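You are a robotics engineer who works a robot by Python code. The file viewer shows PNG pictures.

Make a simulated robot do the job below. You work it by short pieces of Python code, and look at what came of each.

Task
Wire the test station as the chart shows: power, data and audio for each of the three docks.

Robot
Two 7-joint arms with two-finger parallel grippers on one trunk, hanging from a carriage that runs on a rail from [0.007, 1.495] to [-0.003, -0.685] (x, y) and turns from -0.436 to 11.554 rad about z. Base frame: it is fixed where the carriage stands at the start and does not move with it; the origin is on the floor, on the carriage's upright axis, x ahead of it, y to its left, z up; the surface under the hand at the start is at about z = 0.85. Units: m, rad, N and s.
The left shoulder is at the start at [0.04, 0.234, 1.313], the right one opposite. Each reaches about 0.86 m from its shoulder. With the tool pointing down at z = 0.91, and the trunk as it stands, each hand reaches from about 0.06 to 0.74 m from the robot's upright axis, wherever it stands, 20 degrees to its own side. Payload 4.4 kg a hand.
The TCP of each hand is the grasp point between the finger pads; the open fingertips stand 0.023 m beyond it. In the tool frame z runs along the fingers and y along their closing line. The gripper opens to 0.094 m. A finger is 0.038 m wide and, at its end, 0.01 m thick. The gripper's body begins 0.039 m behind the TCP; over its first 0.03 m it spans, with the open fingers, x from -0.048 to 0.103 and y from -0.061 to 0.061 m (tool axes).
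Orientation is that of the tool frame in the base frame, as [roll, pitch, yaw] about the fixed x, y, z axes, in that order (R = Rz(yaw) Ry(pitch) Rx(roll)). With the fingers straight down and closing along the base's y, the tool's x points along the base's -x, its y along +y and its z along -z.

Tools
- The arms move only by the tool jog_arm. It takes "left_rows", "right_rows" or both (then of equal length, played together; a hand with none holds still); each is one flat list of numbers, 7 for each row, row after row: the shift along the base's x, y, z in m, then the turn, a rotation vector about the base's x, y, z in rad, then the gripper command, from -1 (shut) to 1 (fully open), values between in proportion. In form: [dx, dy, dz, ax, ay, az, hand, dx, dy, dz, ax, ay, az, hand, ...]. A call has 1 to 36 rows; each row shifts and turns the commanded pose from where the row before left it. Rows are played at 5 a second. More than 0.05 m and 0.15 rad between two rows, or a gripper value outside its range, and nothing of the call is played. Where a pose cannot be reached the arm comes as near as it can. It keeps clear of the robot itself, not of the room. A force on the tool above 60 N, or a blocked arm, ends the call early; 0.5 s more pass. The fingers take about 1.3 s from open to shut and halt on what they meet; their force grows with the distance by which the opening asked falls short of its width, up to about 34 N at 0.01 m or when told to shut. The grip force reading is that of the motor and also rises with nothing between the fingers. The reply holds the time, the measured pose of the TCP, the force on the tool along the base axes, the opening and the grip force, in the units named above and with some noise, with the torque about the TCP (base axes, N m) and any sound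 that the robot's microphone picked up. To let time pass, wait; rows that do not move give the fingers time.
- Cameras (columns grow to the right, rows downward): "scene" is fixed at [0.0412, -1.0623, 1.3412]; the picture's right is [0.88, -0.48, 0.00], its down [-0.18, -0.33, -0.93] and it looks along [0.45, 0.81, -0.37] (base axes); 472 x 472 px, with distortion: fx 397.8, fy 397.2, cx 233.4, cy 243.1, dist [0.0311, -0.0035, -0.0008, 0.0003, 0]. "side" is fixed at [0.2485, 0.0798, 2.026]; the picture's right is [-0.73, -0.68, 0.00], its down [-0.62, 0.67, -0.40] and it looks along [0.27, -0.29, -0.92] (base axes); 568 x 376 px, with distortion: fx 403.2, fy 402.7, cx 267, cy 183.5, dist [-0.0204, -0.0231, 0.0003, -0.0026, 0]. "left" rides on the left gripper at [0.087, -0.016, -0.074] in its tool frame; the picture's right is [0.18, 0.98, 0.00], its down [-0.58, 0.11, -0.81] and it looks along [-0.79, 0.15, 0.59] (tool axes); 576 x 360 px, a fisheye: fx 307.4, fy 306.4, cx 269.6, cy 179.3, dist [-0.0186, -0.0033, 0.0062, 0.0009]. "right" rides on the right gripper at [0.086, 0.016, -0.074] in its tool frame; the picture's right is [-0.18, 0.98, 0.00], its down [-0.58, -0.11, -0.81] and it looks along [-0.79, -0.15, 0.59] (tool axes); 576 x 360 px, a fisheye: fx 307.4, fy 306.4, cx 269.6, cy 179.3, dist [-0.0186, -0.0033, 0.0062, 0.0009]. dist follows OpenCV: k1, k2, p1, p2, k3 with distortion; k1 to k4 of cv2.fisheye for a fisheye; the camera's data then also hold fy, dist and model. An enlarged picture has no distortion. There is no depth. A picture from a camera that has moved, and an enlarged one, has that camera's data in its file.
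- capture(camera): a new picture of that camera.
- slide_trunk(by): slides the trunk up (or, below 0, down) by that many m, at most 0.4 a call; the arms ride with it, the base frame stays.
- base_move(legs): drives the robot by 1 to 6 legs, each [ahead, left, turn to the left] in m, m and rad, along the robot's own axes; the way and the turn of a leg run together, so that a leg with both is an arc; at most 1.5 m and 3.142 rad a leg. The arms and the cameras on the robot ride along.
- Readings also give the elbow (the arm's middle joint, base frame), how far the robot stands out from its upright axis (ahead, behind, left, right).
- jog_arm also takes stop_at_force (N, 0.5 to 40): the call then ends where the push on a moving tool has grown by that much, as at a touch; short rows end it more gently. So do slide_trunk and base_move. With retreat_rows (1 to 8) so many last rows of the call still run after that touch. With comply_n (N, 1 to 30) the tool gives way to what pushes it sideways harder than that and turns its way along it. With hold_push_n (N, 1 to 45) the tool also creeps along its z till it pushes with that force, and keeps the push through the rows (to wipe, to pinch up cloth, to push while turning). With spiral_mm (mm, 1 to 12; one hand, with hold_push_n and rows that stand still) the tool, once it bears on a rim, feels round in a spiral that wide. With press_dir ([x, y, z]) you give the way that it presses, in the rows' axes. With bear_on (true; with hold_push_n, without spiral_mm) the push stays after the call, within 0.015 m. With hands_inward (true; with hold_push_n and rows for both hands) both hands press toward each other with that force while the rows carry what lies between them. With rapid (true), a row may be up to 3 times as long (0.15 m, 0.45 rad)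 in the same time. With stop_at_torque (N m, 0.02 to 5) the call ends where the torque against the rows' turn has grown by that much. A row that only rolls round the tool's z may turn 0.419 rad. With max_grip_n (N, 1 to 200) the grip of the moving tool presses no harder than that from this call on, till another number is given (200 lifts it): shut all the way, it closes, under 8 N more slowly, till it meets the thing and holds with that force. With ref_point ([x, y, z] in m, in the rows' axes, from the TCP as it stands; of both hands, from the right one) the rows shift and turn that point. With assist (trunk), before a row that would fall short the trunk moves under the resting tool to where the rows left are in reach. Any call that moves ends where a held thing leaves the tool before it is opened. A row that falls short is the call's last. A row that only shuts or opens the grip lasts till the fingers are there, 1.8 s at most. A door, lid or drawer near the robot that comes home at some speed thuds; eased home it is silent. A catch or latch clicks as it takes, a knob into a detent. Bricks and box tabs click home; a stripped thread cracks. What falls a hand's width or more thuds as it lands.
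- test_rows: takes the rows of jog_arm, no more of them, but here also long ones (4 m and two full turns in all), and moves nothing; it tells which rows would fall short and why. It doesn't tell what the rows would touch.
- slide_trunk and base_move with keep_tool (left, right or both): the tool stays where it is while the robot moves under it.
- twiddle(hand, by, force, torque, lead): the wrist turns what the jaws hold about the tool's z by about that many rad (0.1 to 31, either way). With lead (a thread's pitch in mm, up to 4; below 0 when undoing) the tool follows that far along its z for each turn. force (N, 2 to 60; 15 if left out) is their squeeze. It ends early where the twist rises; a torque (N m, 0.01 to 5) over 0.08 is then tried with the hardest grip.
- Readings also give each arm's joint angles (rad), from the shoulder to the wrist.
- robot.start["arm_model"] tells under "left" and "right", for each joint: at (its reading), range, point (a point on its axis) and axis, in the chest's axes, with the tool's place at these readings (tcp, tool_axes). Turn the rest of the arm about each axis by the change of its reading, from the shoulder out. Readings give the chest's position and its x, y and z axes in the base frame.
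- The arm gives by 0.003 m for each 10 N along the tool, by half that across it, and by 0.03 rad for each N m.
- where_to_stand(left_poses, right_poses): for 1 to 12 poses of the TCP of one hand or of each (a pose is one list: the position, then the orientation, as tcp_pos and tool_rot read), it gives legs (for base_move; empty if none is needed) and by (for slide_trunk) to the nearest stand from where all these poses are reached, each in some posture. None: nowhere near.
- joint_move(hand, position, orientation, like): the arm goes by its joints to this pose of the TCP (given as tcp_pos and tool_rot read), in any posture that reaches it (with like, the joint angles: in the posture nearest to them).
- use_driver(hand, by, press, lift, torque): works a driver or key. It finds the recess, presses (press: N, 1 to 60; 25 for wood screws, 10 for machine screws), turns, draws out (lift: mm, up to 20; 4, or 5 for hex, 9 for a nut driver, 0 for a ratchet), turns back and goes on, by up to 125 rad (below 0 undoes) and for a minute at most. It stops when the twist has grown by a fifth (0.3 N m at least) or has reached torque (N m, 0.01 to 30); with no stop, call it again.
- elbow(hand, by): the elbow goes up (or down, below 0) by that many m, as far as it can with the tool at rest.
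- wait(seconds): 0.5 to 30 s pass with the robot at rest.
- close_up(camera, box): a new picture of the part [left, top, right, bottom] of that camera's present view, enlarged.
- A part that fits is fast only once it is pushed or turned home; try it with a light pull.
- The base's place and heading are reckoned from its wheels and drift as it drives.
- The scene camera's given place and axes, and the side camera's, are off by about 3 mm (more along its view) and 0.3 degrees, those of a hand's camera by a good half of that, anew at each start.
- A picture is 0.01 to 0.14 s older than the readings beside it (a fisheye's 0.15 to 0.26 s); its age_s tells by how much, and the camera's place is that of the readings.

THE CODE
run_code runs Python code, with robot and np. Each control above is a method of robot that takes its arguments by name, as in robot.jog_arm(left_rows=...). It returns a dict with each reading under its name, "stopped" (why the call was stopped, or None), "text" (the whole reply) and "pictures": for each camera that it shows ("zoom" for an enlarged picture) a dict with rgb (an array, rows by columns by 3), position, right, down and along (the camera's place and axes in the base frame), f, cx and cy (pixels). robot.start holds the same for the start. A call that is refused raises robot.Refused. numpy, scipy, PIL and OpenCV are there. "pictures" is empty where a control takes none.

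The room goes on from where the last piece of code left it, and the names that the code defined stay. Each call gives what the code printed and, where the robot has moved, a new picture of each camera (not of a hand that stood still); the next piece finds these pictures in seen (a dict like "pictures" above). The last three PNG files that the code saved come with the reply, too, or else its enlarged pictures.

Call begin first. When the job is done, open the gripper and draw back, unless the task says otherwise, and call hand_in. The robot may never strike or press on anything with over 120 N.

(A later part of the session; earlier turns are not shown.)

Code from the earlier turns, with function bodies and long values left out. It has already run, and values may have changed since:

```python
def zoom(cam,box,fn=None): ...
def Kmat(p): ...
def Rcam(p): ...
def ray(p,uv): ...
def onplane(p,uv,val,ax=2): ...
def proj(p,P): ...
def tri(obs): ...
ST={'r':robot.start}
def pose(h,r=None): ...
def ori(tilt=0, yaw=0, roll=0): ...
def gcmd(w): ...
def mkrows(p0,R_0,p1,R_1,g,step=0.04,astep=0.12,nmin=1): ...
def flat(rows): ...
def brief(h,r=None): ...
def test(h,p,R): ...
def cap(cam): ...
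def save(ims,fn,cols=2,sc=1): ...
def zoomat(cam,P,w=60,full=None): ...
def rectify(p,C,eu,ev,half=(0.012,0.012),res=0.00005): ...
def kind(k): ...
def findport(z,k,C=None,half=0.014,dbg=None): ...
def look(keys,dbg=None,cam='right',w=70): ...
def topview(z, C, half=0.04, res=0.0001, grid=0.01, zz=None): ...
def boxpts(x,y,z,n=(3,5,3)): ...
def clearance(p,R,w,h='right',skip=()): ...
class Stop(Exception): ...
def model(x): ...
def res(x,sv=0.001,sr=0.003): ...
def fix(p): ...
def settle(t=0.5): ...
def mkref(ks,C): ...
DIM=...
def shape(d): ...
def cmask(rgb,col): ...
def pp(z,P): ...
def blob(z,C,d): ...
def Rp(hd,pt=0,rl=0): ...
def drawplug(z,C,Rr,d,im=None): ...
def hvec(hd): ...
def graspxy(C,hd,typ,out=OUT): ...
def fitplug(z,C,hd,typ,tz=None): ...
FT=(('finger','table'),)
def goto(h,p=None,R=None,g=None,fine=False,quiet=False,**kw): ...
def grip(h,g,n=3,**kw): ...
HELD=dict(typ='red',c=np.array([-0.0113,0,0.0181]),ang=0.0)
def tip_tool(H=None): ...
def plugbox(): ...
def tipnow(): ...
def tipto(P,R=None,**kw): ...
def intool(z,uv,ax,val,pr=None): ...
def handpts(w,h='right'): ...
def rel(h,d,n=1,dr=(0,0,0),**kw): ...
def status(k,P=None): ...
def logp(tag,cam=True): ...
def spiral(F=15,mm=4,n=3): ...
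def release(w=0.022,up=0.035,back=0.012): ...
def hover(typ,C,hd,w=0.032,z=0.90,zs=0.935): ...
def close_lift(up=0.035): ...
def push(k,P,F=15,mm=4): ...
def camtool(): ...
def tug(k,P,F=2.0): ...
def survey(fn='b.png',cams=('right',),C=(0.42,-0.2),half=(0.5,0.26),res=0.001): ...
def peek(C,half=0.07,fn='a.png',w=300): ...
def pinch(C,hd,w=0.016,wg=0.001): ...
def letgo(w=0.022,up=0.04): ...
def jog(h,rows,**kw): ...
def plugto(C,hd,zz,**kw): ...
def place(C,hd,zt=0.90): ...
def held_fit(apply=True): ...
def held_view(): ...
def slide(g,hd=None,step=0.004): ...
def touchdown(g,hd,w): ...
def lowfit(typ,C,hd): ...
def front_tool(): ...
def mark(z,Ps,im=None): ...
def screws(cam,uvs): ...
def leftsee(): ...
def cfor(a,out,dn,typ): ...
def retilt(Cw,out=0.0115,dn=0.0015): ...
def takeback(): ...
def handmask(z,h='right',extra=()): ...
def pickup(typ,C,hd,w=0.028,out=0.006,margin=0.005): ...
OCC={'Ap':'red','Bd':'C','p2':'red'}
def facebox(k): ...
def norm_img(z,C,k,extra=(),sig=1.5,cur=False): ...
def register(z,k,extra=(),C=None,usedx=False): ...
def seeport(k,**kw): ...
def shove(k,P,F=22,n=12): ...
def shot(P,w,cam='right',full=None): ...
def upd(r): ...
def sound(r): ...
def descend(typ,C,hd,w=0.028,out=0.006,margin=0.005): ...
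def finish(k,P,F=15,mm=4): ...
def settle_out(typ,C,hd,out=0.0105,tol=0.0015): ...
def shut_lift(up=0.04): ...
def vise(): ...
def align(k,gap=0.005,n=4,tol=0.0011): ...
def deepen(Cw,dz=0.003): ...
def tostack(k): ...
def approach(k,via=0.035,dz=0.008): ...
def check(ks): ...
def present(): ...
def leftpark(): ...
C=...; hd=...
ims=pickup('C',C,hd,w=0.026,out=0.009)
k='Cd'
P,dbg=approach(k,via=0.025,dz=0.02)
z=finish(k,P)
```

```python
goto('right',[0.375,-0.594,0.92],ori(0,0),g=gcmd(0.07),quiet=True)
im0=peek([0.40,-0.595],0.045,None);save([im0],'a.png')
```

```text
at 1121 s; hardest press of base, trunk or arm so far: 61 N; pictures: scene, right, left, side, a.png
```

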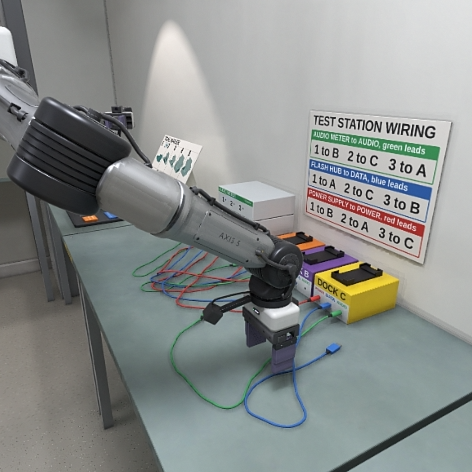

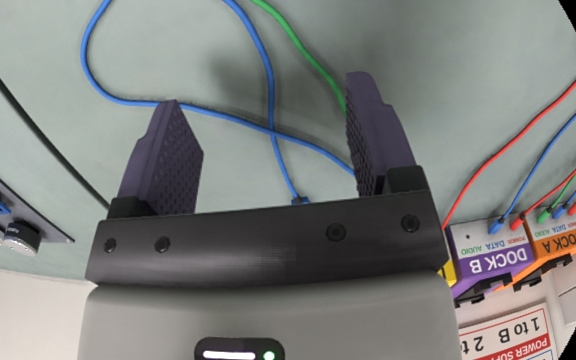

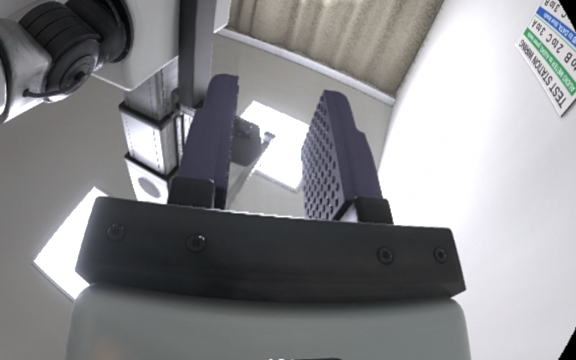

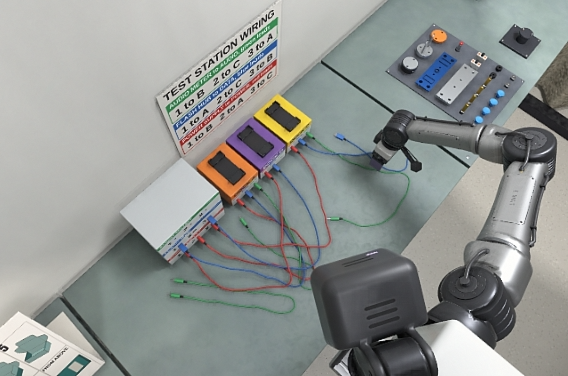

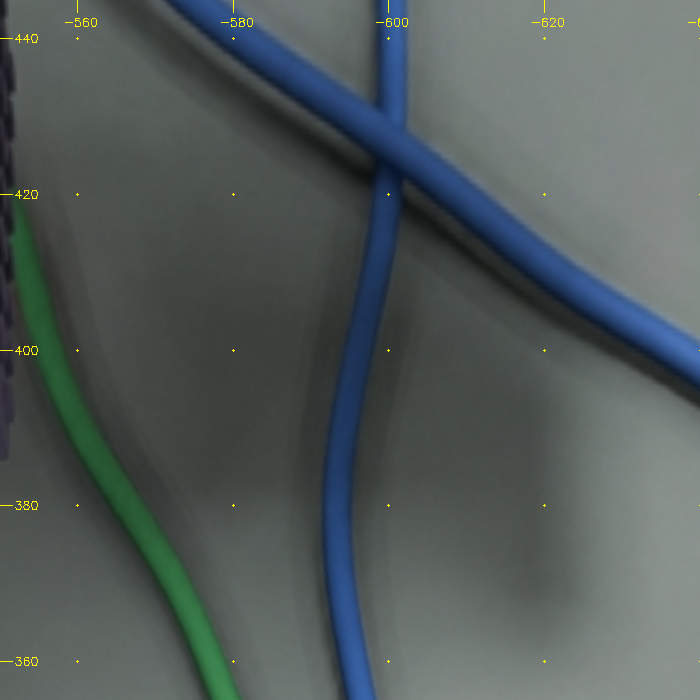

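```python
import inspect
print(pose('right'))
a=robot.capture(camera='right'); b=robot.capture(camera='side'); c=robot.capture(camera='scene')
from PIL import Image
Image.fromarray(a['pictures']['right']['rgb']).resize((1152,720)).save('r.png')
Image.fromarray(b['pictures']['side']['rgb']).resize((1136,752)).save('s.png')
Image.fromarray(c['pictures']['scene']['rgb']).resize((944,944)).save('c.png')
```

```text
(array([ 0.3721, -0.5933,  0.9213]), Rotation.from_matrix(array([[-1.    ,  0.0026,  0.002 ],
                            [ 0.0026,  1.    ,  0.0016],
                            [-0.002 ,  0.0016, -1.    ]])))
at 1121 s; hardest press of base, trunk or arm so far: 61 N; pictures: r.png, s.png, c.png
```

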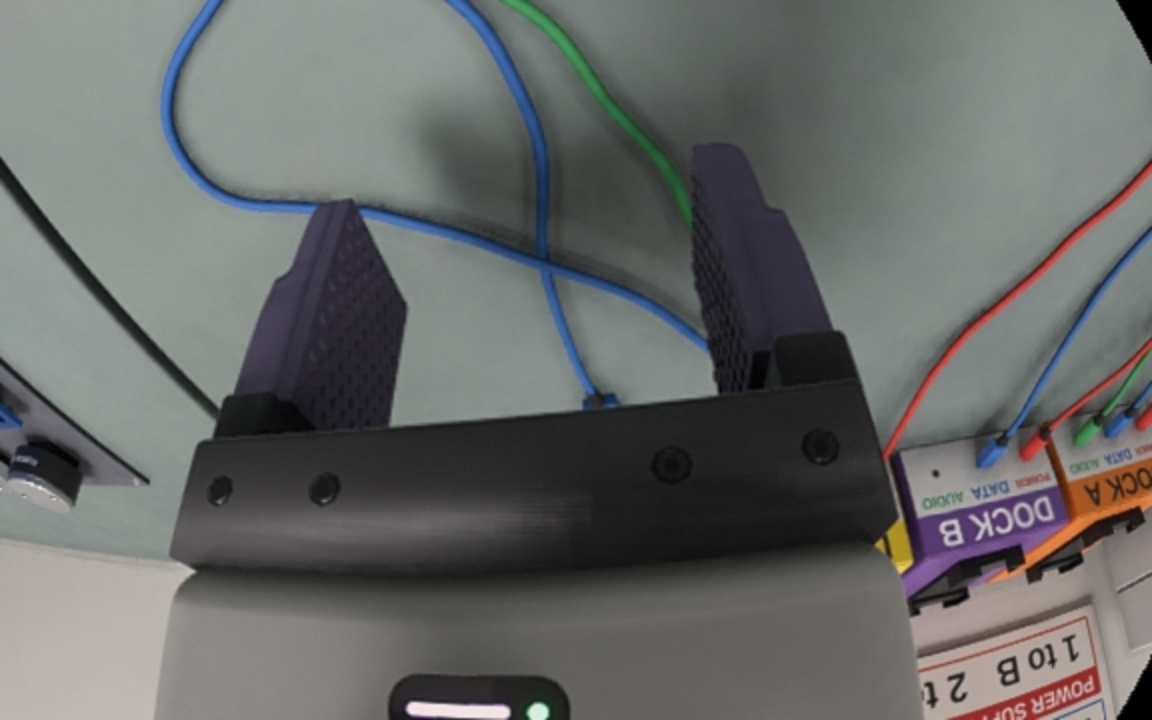

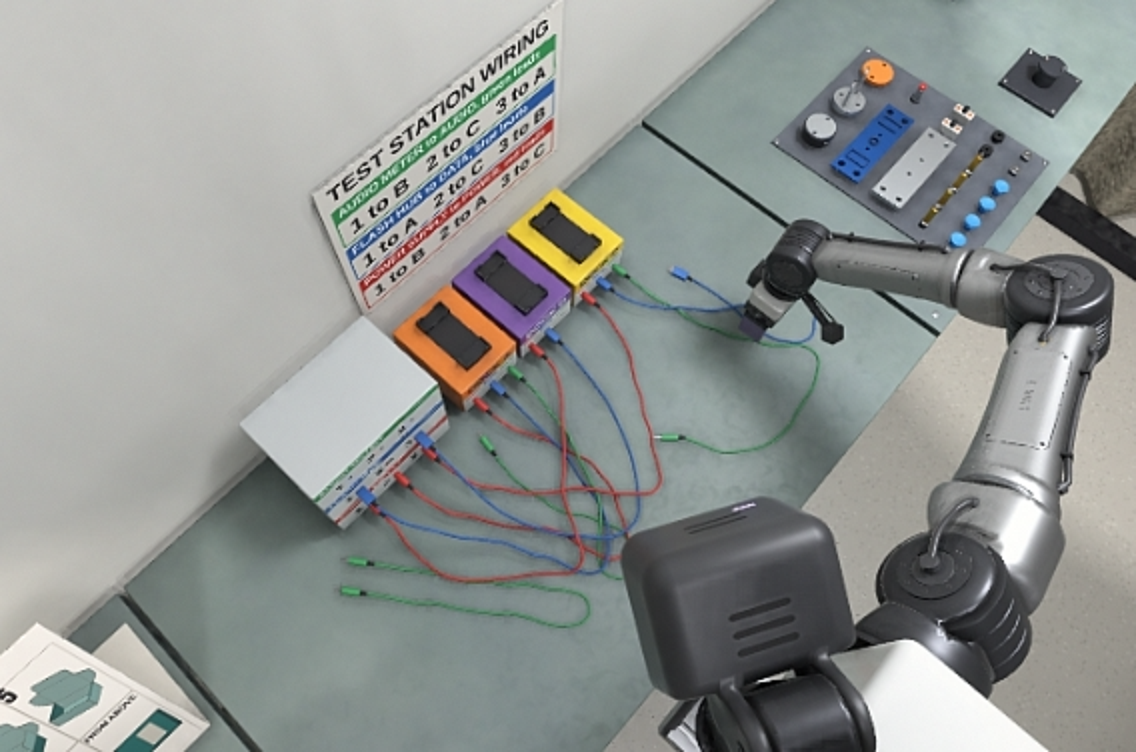

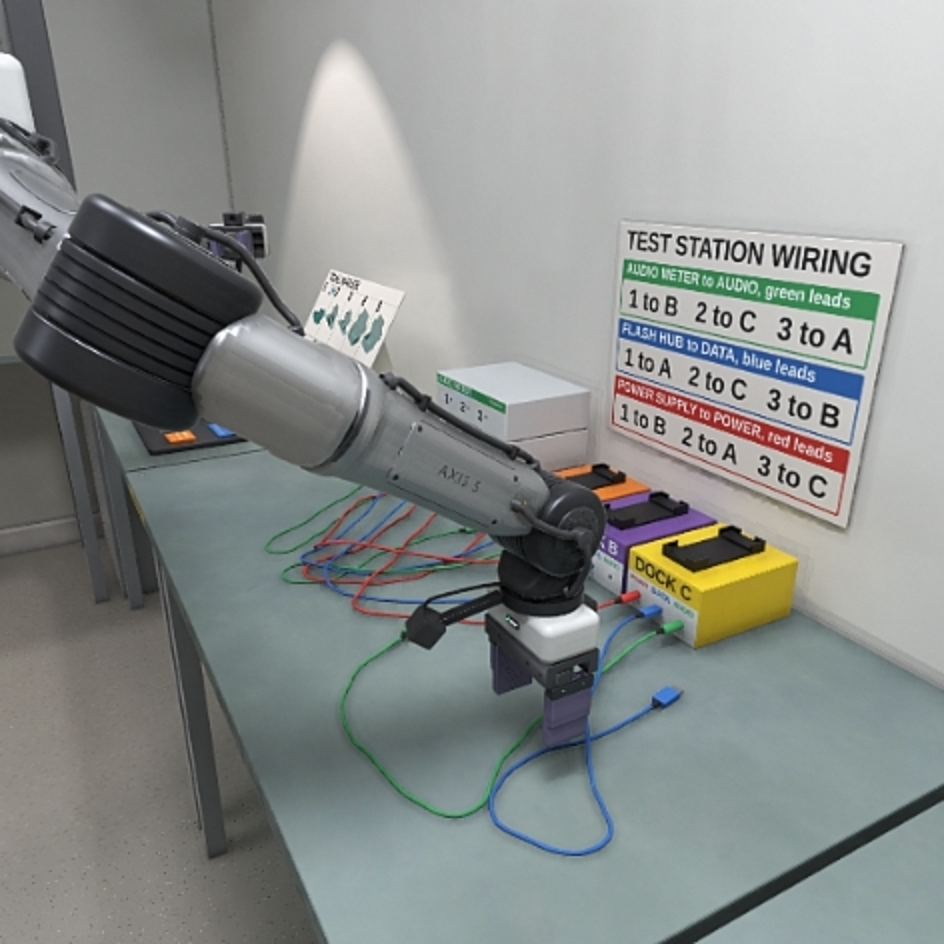

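```python
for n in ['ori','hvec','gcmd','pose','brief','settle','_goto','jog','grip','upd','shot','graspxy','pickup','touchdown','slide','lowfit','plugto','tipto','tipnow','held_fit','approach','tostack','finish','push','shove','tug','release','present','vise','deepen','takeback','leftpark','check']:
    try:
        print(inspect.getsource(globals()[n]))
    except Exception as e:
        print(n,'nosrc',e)
print(DIM,HELD,OCC)
peek([0.42,-0.6],0.14,'a.png',w=500)
```

```text
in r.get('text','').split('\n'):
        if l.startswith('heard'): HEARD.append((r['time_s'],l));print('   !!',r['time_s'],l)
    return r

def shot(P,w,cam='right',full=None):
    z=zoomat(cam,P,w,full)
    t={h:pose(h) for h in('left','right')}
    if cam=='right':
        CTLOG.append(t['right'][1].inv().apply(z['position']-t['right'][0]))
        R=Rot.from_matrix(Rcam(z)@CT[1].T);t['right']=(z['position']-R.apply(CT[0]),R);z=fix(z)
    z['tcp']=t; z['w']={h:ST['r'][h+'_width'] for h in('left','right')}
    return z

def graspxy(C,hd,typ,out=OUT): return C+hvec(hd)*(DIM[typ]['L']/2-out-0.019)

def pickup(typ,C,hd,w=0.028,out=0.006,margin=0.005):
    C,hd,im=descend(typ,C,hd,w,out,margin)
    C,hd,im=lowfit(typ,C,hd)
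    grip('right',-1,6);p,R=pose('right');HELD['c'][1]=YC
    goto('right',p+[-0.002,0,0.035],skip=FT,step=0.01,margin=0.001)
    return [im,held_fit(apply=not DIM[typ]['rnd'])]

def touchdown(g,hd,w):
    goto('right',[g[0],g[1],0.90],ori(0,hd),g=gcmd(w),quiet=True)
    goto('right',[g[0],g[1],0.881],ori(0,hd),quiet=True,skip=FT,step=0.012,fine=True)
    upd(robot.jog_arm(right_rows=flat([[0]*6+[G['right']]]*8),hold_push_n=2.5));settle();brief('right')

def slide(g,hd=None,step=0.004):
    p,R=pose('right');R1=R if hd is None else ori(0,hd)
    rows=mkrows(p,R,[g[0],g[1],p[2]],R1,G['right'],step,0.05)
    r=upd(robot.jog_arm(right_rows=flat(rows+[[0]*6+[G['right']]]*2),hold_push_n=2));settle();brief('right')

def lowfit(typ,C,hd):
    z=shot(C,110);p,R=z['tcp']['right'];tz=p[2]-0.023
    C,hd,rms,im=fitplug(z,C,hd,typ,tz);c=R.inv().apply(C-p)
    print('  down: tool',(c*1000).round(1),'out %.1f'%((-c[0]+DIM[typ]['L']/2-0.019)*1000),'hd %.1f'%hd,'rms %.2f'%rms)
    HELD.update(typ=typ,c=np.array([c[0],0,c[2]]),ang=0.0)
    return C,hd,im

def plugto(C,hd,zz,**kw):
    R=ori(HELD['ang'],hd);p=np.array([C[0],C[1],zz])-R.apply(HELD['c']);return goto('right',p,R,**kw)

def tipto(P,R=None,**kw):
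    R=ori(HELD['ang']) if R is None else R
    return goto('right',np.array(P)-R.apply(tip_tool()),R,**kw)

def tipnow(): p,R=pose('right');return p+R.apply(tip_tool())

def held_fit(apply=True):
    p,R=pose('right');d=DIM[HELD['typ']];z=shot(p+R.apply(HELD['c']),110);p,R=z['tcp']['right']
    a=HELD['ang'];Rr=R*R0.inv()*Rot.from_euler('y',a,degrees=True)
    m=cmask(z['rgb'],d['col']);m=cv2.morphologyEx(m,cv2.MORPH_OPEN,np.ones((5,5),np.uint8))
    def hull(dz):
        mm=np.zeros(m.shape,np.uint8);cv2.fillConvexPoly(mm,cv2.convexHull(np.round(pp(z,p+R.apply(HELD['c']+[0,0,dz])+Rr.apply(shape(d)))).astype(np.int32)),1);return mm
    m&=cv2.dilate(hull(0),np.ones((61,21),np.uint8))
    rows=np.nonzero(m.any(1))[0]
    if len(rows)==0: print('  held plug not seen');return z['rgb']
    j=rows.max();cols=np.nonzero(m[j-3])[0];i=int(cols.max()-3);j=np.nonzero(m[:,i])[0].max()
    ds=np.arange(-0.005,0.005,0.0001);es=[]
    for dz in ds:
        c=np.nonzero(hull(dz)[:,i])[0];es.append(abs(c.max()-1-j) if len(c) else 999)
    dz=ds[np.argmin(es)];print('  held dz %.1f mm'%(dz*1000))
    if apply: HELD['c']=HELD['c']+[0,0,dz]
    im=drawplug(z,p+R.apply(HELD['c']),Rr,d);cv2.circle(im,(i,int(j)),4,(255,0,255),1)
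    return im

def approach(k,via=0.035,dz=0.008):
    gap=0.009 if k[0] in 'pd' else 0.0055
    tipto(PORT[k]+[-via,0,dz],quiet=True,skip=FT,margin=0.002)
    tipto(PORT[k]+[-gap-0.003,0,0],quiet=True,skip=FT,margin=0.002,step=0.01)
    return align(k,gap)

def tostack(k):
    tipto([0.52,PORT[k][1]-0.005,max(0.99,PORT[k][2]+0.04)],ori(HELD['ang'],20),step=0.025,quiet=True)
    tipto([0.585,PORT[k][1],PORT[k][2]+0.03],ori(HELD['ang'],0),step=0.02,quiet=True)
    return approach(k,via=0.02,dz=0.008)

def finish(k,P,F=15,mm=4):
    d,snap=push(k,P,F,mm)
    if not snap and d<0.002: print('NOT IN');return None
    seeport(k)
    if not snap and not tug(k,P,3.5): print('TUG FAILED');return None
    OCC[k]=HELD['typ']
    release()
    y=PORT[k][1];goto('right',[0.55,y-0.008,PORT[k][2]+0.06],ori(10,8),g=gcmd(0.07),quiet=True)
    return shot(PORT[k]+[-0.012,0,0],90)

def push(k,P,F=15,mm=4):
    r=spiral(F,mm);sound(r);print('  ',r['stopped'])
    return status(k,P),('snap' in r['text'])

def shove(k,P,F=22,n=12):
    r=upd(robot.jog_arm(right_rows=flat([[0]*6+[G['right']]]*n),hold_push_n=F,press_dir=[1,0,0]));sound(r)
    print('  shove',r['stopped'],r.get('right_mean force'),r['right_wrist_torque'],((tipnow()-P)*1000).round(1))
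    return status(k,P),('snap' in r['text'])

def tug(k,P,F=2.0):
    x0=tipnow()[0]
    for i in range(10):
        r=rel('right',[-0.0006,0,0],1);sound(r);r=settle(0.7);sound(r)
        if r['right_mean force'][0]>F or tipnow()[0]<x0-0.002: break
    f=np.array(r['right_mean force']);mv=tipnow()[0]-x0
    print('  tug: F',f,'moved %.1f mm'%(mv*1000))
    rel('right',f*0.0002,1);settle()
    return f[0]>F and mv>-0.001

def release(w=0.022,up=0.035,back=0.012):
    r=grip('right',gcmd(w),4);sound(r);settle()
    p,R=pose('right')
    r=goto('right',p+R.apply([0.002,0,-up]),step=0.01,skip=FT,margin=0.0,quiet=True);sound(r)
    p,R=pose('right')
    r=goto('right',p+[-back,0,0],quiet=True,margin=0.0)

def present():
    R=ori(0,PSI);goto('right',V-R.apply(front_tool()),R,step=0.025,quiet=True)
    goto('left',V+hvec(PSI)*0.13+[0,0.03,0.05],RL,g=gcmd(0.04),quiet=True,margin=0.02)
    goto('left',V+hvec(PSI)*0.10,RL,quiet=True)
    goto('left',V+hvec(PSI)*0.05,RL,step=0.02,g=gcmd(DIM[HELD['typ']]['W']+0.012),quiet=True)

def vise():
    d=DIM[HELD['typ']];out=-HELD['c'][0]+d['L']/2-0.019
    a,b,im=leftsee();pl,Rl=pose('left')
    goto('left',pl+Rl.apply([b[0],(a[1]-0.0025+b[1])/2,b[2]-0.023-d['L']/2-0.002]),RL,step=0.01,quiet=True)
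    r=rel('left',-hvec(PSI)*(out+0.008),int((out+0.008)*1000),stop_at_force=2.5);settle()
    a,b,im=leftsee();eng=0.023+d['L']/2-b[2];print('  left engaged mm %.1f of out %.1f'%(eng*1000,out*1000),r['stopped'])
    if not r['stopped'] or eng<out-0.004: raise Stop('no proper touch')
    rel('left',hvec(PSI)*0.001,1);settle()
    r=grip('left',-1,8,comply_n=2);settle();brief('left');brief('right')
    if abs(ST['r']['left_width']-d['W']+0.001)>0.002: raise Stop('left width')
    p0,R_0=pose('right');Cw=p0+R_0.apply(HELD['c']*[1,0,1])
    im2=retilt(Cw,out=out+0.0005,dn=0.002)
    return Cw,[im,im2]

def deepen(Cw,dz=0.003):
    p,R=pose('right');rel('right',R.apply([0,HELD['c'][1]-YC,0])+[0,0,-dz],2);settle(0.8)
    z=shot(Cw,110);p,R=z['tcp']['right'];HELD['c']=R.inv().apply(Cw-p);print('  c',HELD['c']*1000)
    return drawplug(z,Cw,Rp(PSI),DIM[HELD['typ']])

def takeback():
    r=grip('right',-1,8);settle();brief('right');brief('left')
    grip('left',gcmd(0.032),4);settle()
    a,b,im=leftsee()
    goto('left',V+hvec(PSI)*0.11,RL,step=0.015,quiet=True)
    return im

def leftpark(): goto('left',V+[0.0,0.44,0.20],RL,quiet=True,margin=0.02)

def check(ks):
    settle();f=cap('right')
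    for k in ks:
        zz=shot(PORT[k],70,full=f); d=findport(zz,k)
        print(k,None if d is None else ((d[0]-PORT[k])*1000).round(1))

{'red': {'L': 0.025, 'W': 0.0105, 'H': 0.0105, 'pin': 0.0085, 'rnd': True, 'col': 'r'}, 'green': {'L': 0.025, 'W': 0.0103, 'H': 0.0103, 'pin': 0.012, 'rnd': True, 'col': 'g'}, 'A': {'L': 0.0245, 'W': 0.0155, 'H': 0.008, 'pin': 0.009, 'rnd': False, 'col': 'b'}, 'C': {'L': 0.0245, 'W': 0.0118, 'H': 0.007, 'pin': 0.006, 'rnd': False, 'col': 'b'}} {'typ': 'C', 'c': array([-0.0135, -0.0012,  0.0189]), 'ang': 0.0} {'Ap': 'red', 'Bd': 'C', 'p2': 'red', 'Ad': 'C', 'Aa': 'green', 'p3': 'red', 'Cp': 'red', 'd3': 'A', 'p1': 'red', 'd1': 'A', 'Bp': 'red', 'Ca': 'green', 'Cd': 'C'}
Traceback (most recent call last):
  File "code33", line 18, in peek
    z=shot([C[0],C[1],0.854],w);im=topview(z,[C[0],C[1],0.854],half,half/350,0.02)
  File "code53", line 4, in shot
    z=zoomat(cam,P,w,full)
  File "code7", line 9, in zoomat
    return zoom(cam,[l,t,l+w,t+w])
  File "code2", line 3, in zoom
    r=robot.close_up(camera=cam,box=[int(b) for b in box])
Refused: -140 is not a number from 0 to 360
at 1121 s; hardest press of base, trunk or arm so far: 61 N; pictures: none, as the robot has not moved
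```

```python
peek([0.40,-0.6],0.10,'a.png',w=350)
```

```text
at 1121 s; hardest press of base, trunk or arm so far: 61 N; pictures: a.png
```

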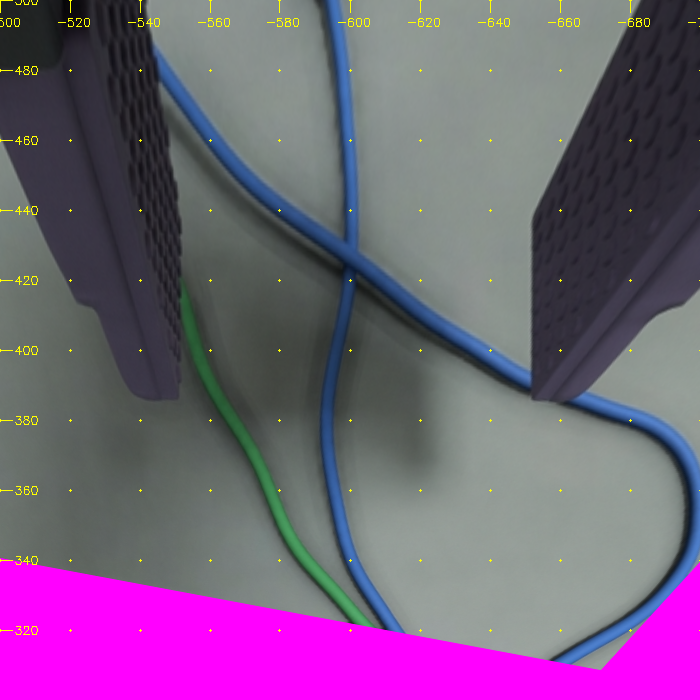

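```python
pinch([0.387,-0.5955],-6,w=0.013)
p,R=pose('right')
goto('right',p+[-0.015,-0.002,0.014],skip=FT,step=0.006,margin=0.001)
f=cap('right');save([f['rgb']],'a.png',1,2)
```

```text
right t=1126.4 [ 0.3896 -0.5962  0.8726] tilt/roll/yaw [ 0.1  0.1 -6. ] F [-1.3, 0.3, 2.9] w 0.0125 g 0.1 
right t=1128.7 [ 0.3896 -0.5966  0.8726] tilt/roll/yaw [ 0.1 -0.  -5.9] F [-2.6, 0.7, 5.3] w 0.0029 g 34.0 
right t=1130.8 [ 0.3753 -0.5975  0.8856] tilt/roll/yaw [ 0.1  0.1 -6. ] F [-0.1, 1.1, 0.3] w 0.0029 g 34.3
at 1131 s; hardest press of base, trunk or arm so far: 61 N; pictures: scene, right, left, side, a.png
```

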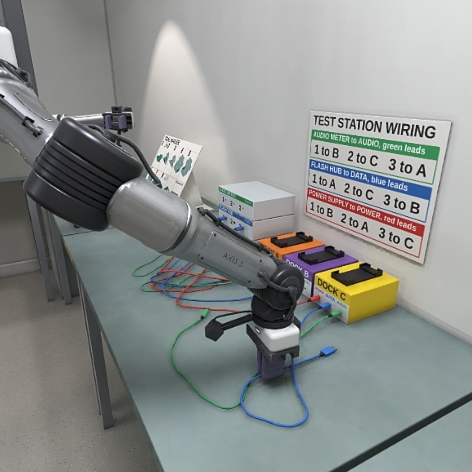

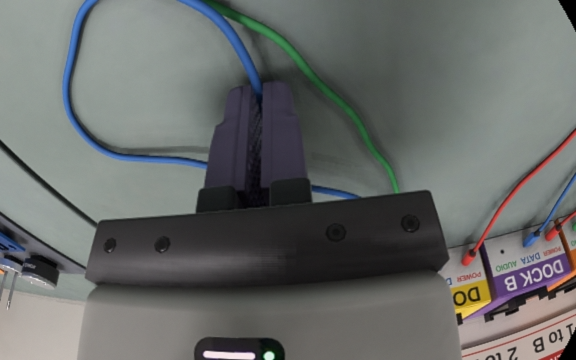

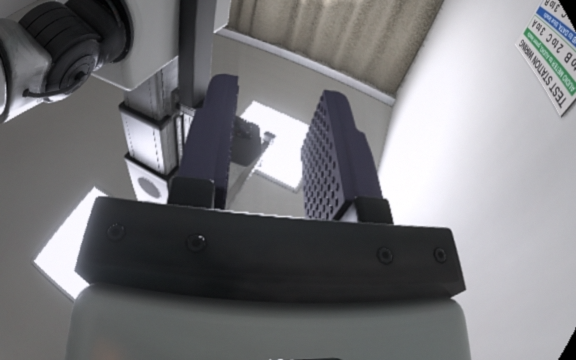

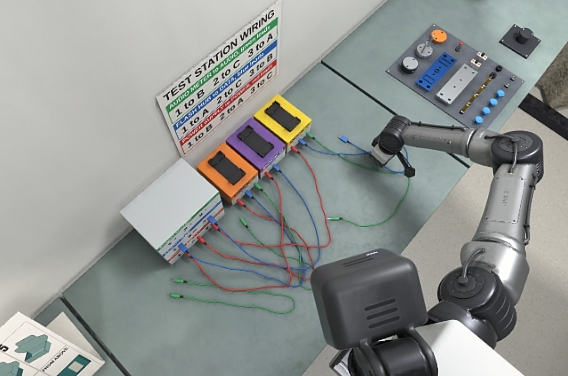

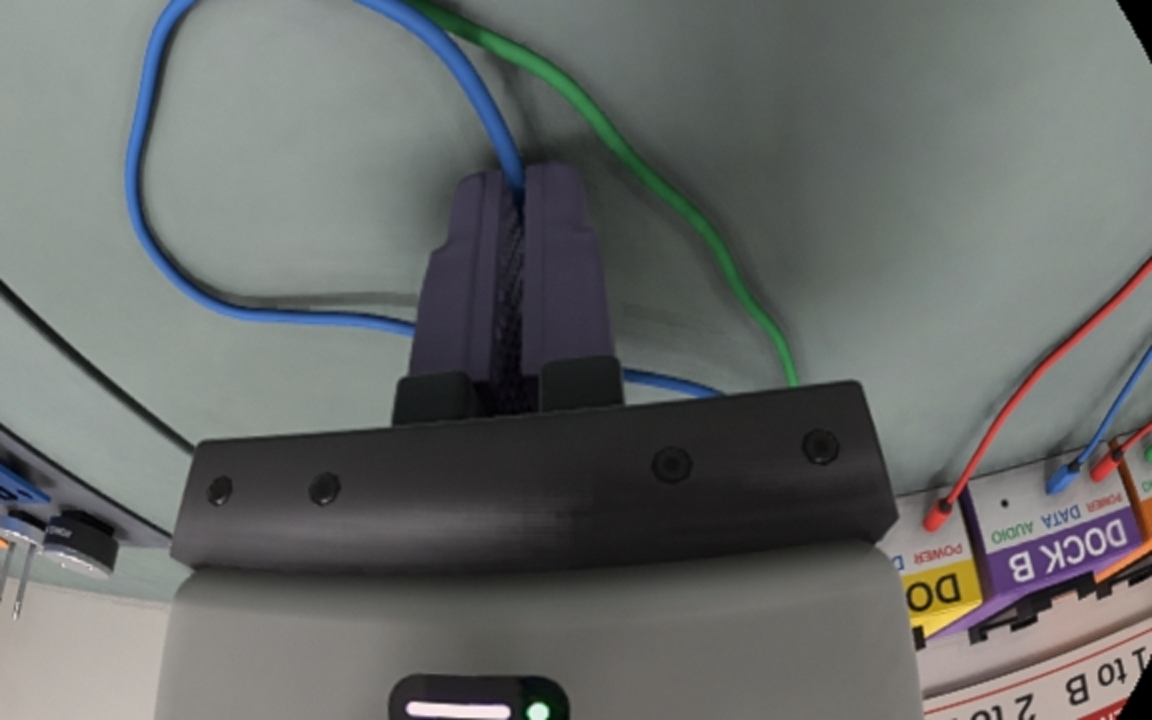

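```python
r=goto('right',[0.285,-0.615,0.889],skip=FT,step=0.006,margin=0.001,stop_at_force=4,ok=True)
print(r['stopped'])
save([shot([0.42,-0.6,0.86],150,'scene')['rgb'],shot([0.42,-0.6,0.86],130,'side')['rgb']],'a.png',2,1)
```

```text
right t=1136.1 [ 0.2837 -0.6145  0.8887] tilt/roll/yaw [ 0.1  0.1 -5.9] F [0.2, -0.6, -0.2] w 0.0029 g 33.6 
None
at 1136 s; hardest press of base, trunk or arm so far: 61 N; pictures: scene, right, left, side, a.png
```

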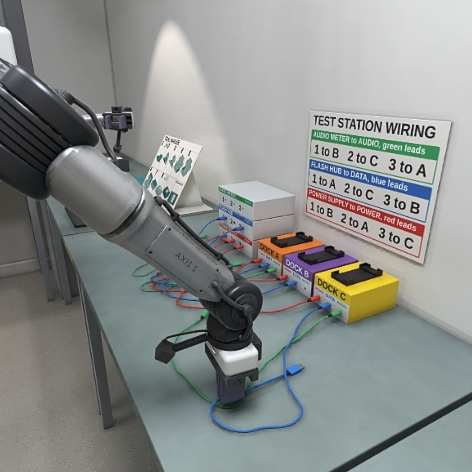

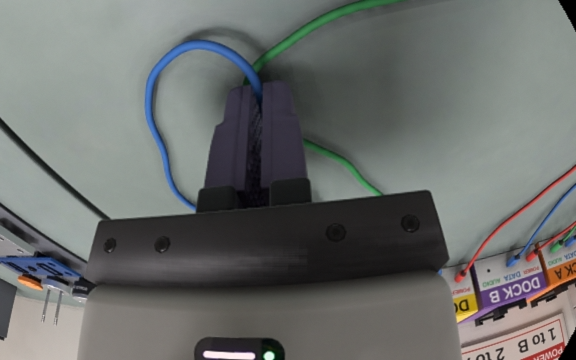

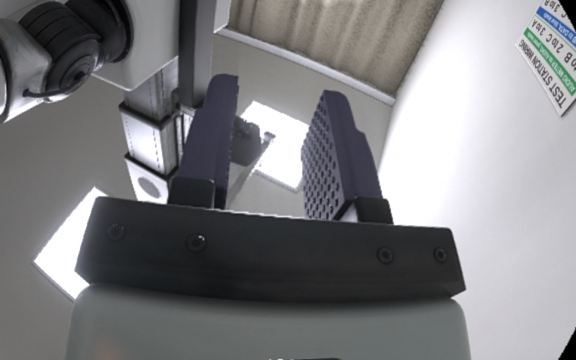

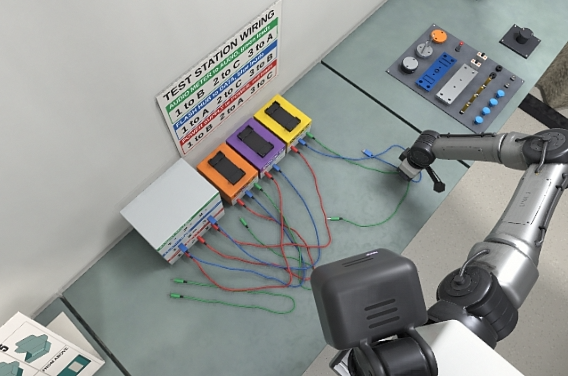

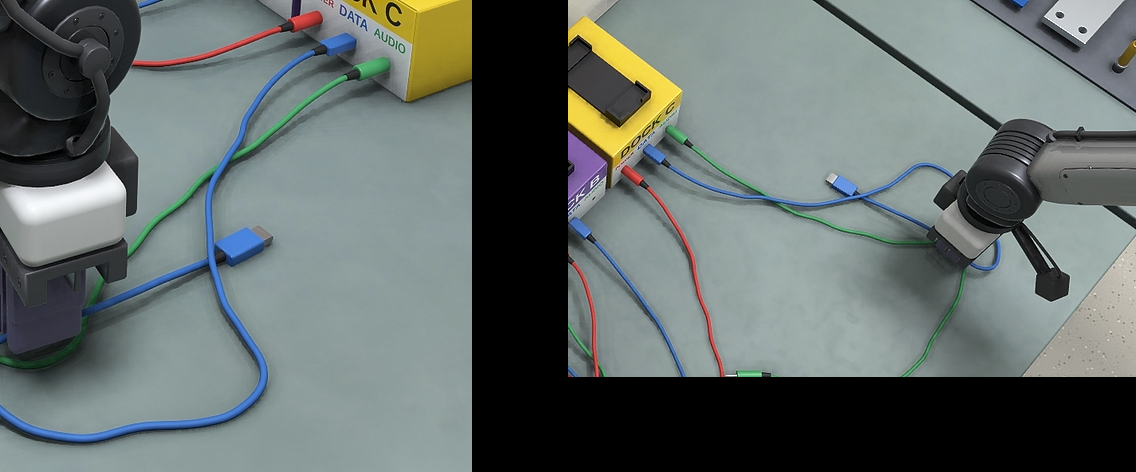

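```python
r=goto('right',[0.225,-0.615,0.889],skip=FT,step=0.006,margin=0.001,stop_at_force=4,ok=True)
print(r['stopped'],ST['r']['right_elbow'] if 'right_elbow' in ST['r'] else '')
save([shot([0.40,-0.6,0.86],150,'scene')['rgb'],shot([0.40,-0.6,0.86],130,'side')['rgb']],'a.png',2,1)
```

```text
right t=1139.4 [ 0.2263 -0.6154  0.8889] tilt/roll/yaw [ 0.1  0.1 -6. ] F [0.0, -0.9, 0.4] w 0.0029 g 34.0 
None [0.0454, -0.6057, 1.3205]
at 1139 s; hardest press of base, trunk or arm so far: 61 N; pictures: scene, right, left, side, a.png
```

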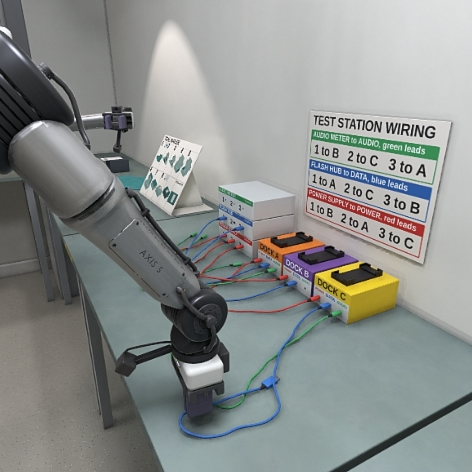

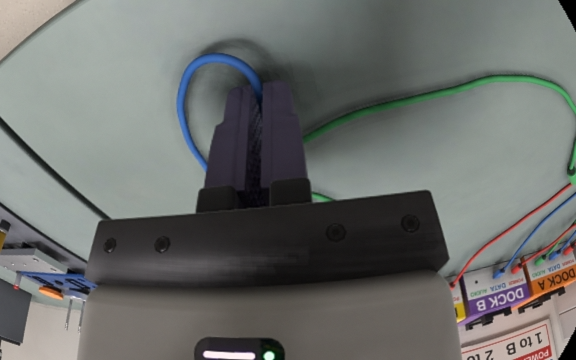

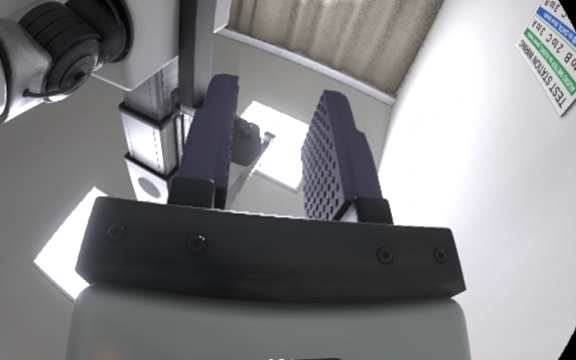

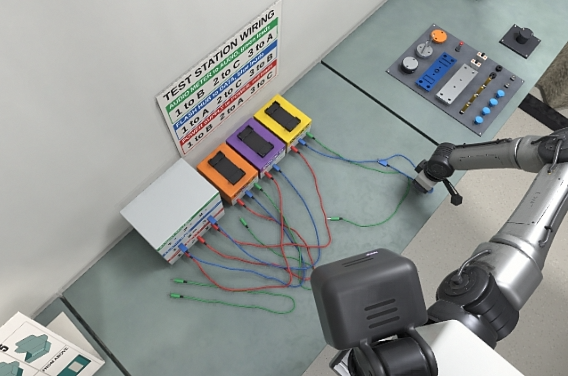

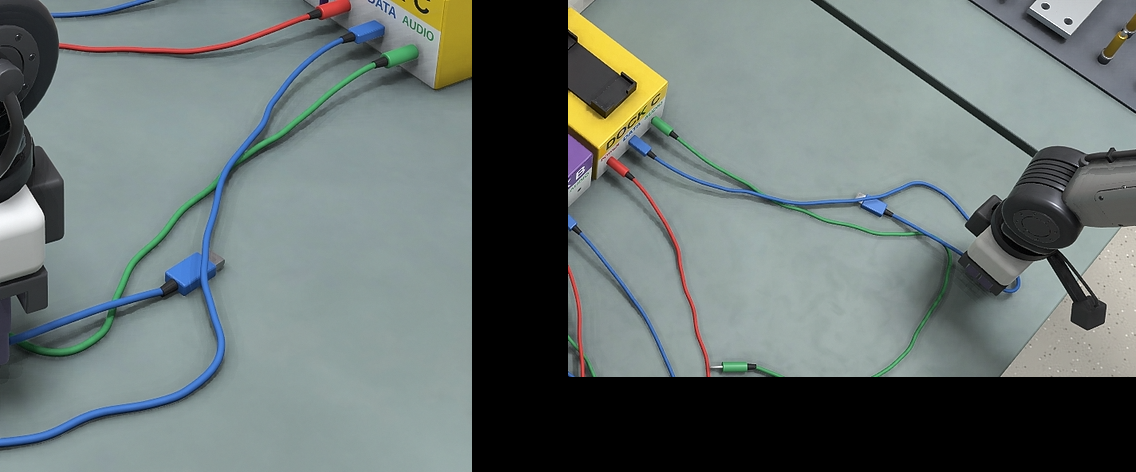

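```python
r=goto('right',[0.195,-0.575,0.889],skip=FT,step=0.006,margin=0.001,stop_at_force=4,ok=True)
print(r['stopped'],ST['r']['right_elbow'] if 'right_elbow' in ST['r'] else '')
save([shot([0.36,-0.6,0.86],150,'scene')['rgb'],shot([0.36,-0.6,0.86],130,'side')['rgb']],'a.png',2,1)
```

```text
right t=1142.5 [ 0.1926 -0.5761  0.8879] tilt/roll/yaw [ 0.1  0.1 -6. ] F [0.7, 0.2, 0.1] w 0.0029 g 33.3 
None [0.035, -0.603, 1.3332]
at 1143 s; hardest press of base, trunk or arm so far: 61 N; pictures: scene, right, side, a.png
```

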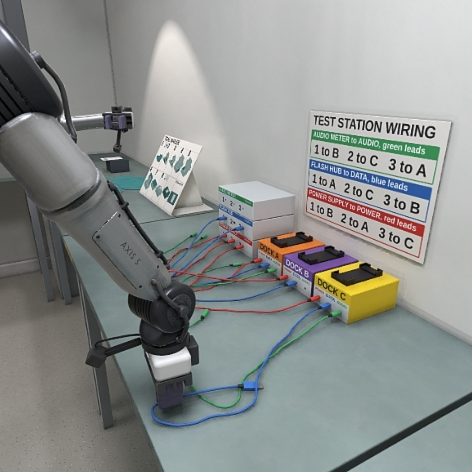

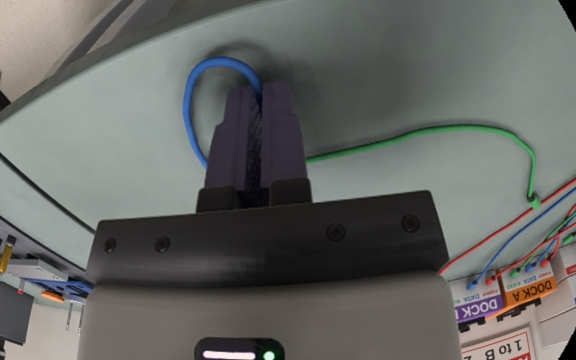

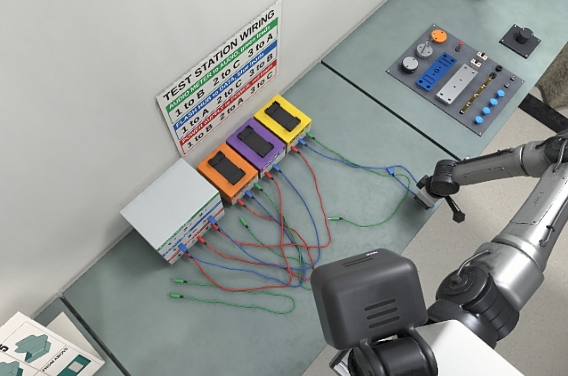

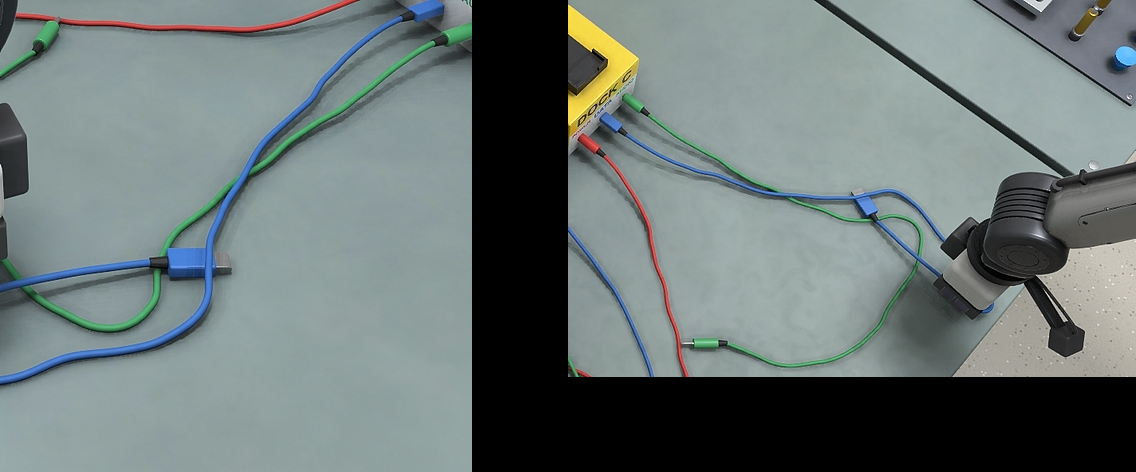

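```python
r=goto('right',[0.21,-0.50,0.95],ori(0,-15),skip=FT,step=0.008,margin=0.001,stop_at_force=4,ok=True)
print(r['stopped'],ST['r']['right_elbow'] if 'right_elbow' in ST['r'] else '')
save([shot([0.33,-0.56,0.86],150,'scene')['rgb'],shot([0.33,-0.56,0.86],130,'side')['rgb']],'a.png',2,1)
```

```text
right t=1147.8 [ 0.2117 -0.4978  0.9501] tilt/roll/yaw [ -0.2  -0.1 -15. ] F [-0.7, 0.4, -0.3] w 0.0029 g 33.6 
None [0.0186, -0.6018, 1.3574]
at 1148 s; hardest press of base, trunk or arm so far: 61 N; pictures: scene, right, side, a.png
```

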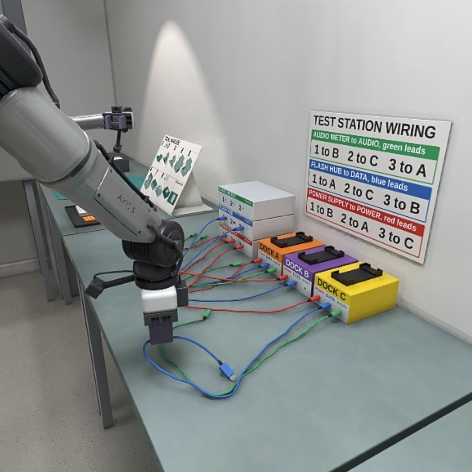

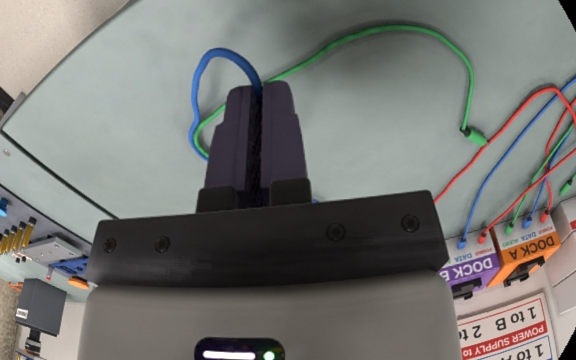

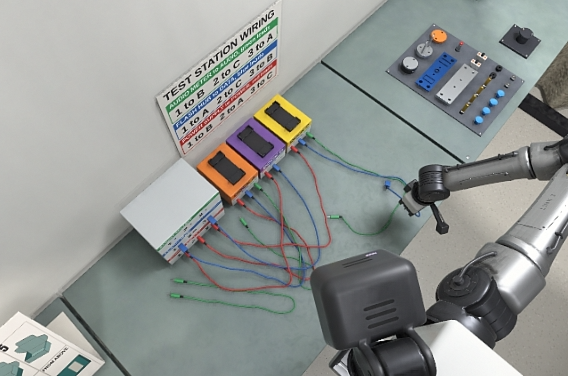

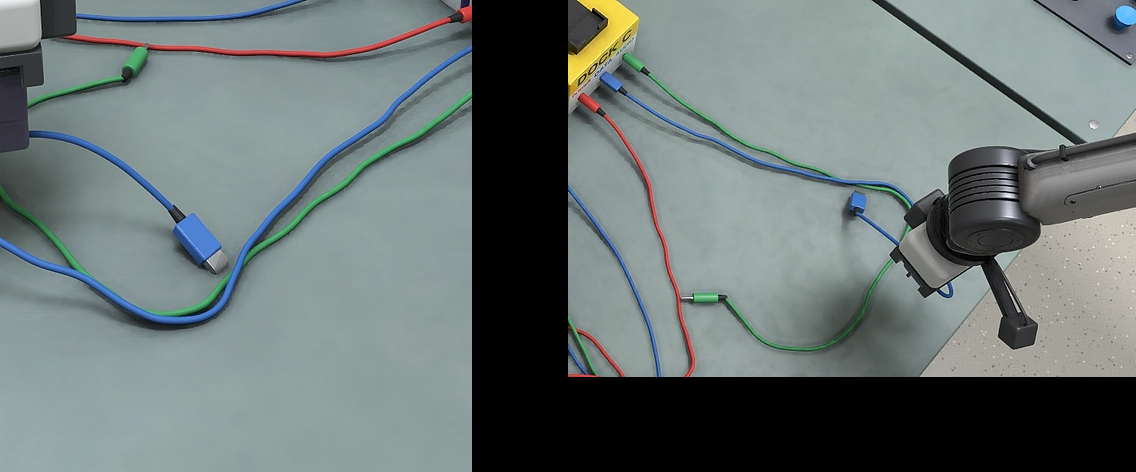

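```python
goto('right',[0.225,-0.49,0.97],ori(0,-10),step=0.012)
goto('right',[0.29,-0.46,0.97],ori(0,0),step=0.012)
goto('right',[0.28,-0.46,0.92],ori(0,0),step=0.012)
goto('right',[0.272,-0.46,0.884],ori(0,0),step=0.008,skip=FT,margin=0.001)
save([shot([0.38,-0.48,0.86],150,'scene')['rgb'],shot([0.38,-0.48,0.86],130,'side')['rgb']],'a.png',2,1)
```

```text
right t=1149.6 [ 0.2237 -0.4921  0.9701] tilt/roll/yaw [-0.1  0.  -9.9] F [-0.6, -0.5, -0.2] w 0.0029 g 34.0 
right t=1152.3 [ 0.2895 -0.4575  0.9712] tilt/roll/yaw [ 0.1 -0.2 -0.2] F [-0.5, -0.3, -0.8] w 0.0029 g 34.3 
right t=1154.4 [ 0.2815 -0.4597  0.9196] tilt/roll/yaw [-0.   0.1  0.2] F [-0.1, -0.8, -0.4] w 0.0029 g 34.4 
right t=1156.3 [ 0.2714 -0.4617  0.8851] tilt/roll/yaw [0.1 0.1 0.2] F [0.1, 0.4, -0.2] w 0.0029 g 33.9
at 1156 s; hardest press of base, trunk or arm so far: 61 N; pictures: scene, right, side, a.png
```

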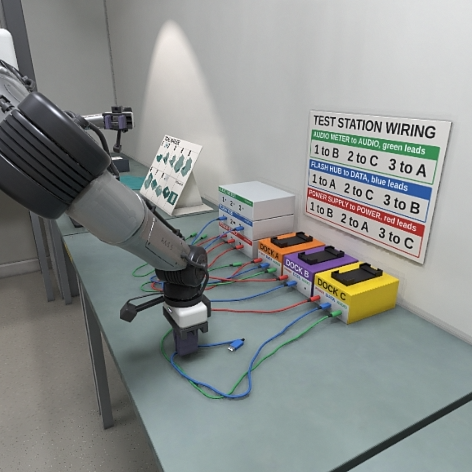

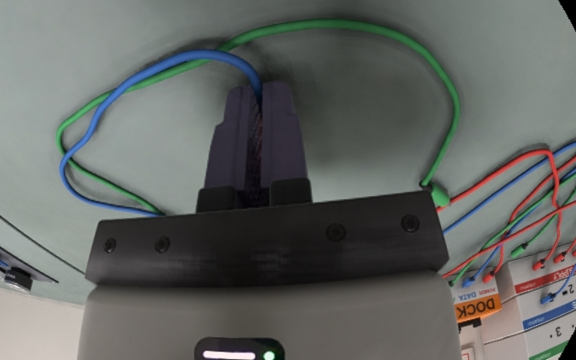

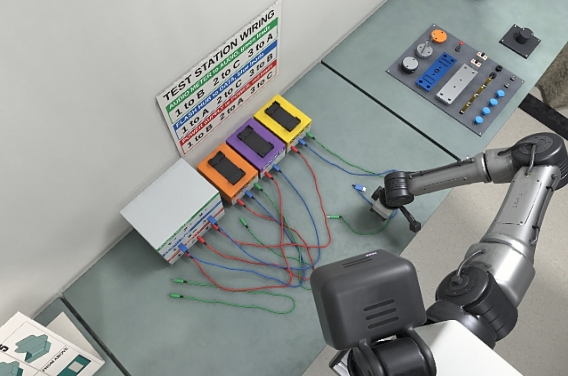

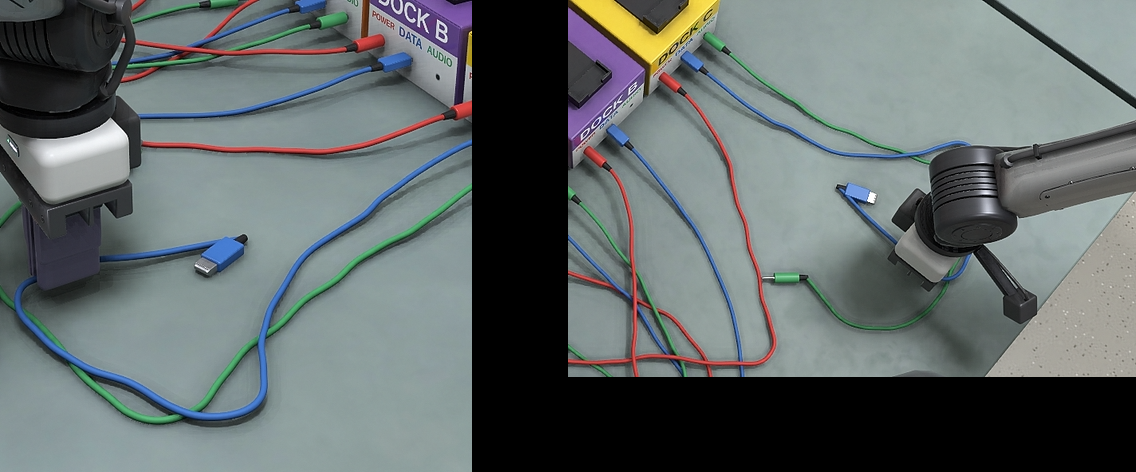

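```python
goto('right',[0.205,-0.46,0.884],ori(0,0),step=0.008,skip=FT,margin=0.001)
save([shot([0.35,-0.48,0.86],150,'scene')['rgb'],shot([0.35,-0.48,0.86],130,'side')['rgb']],'a.png',2,1)
```

```text
right t=1158.9 [ 0.2053 -0.4601  0.8826] tilt/roll/yaw [ 0.1 -0.  -0.4] F [0.1, 1.2, 0.1] w 0.0029 g 33.9
at 1159 s; hardest press of base, trunk or arm so far: 61 N; pictures: scene, right, side, a.png
```

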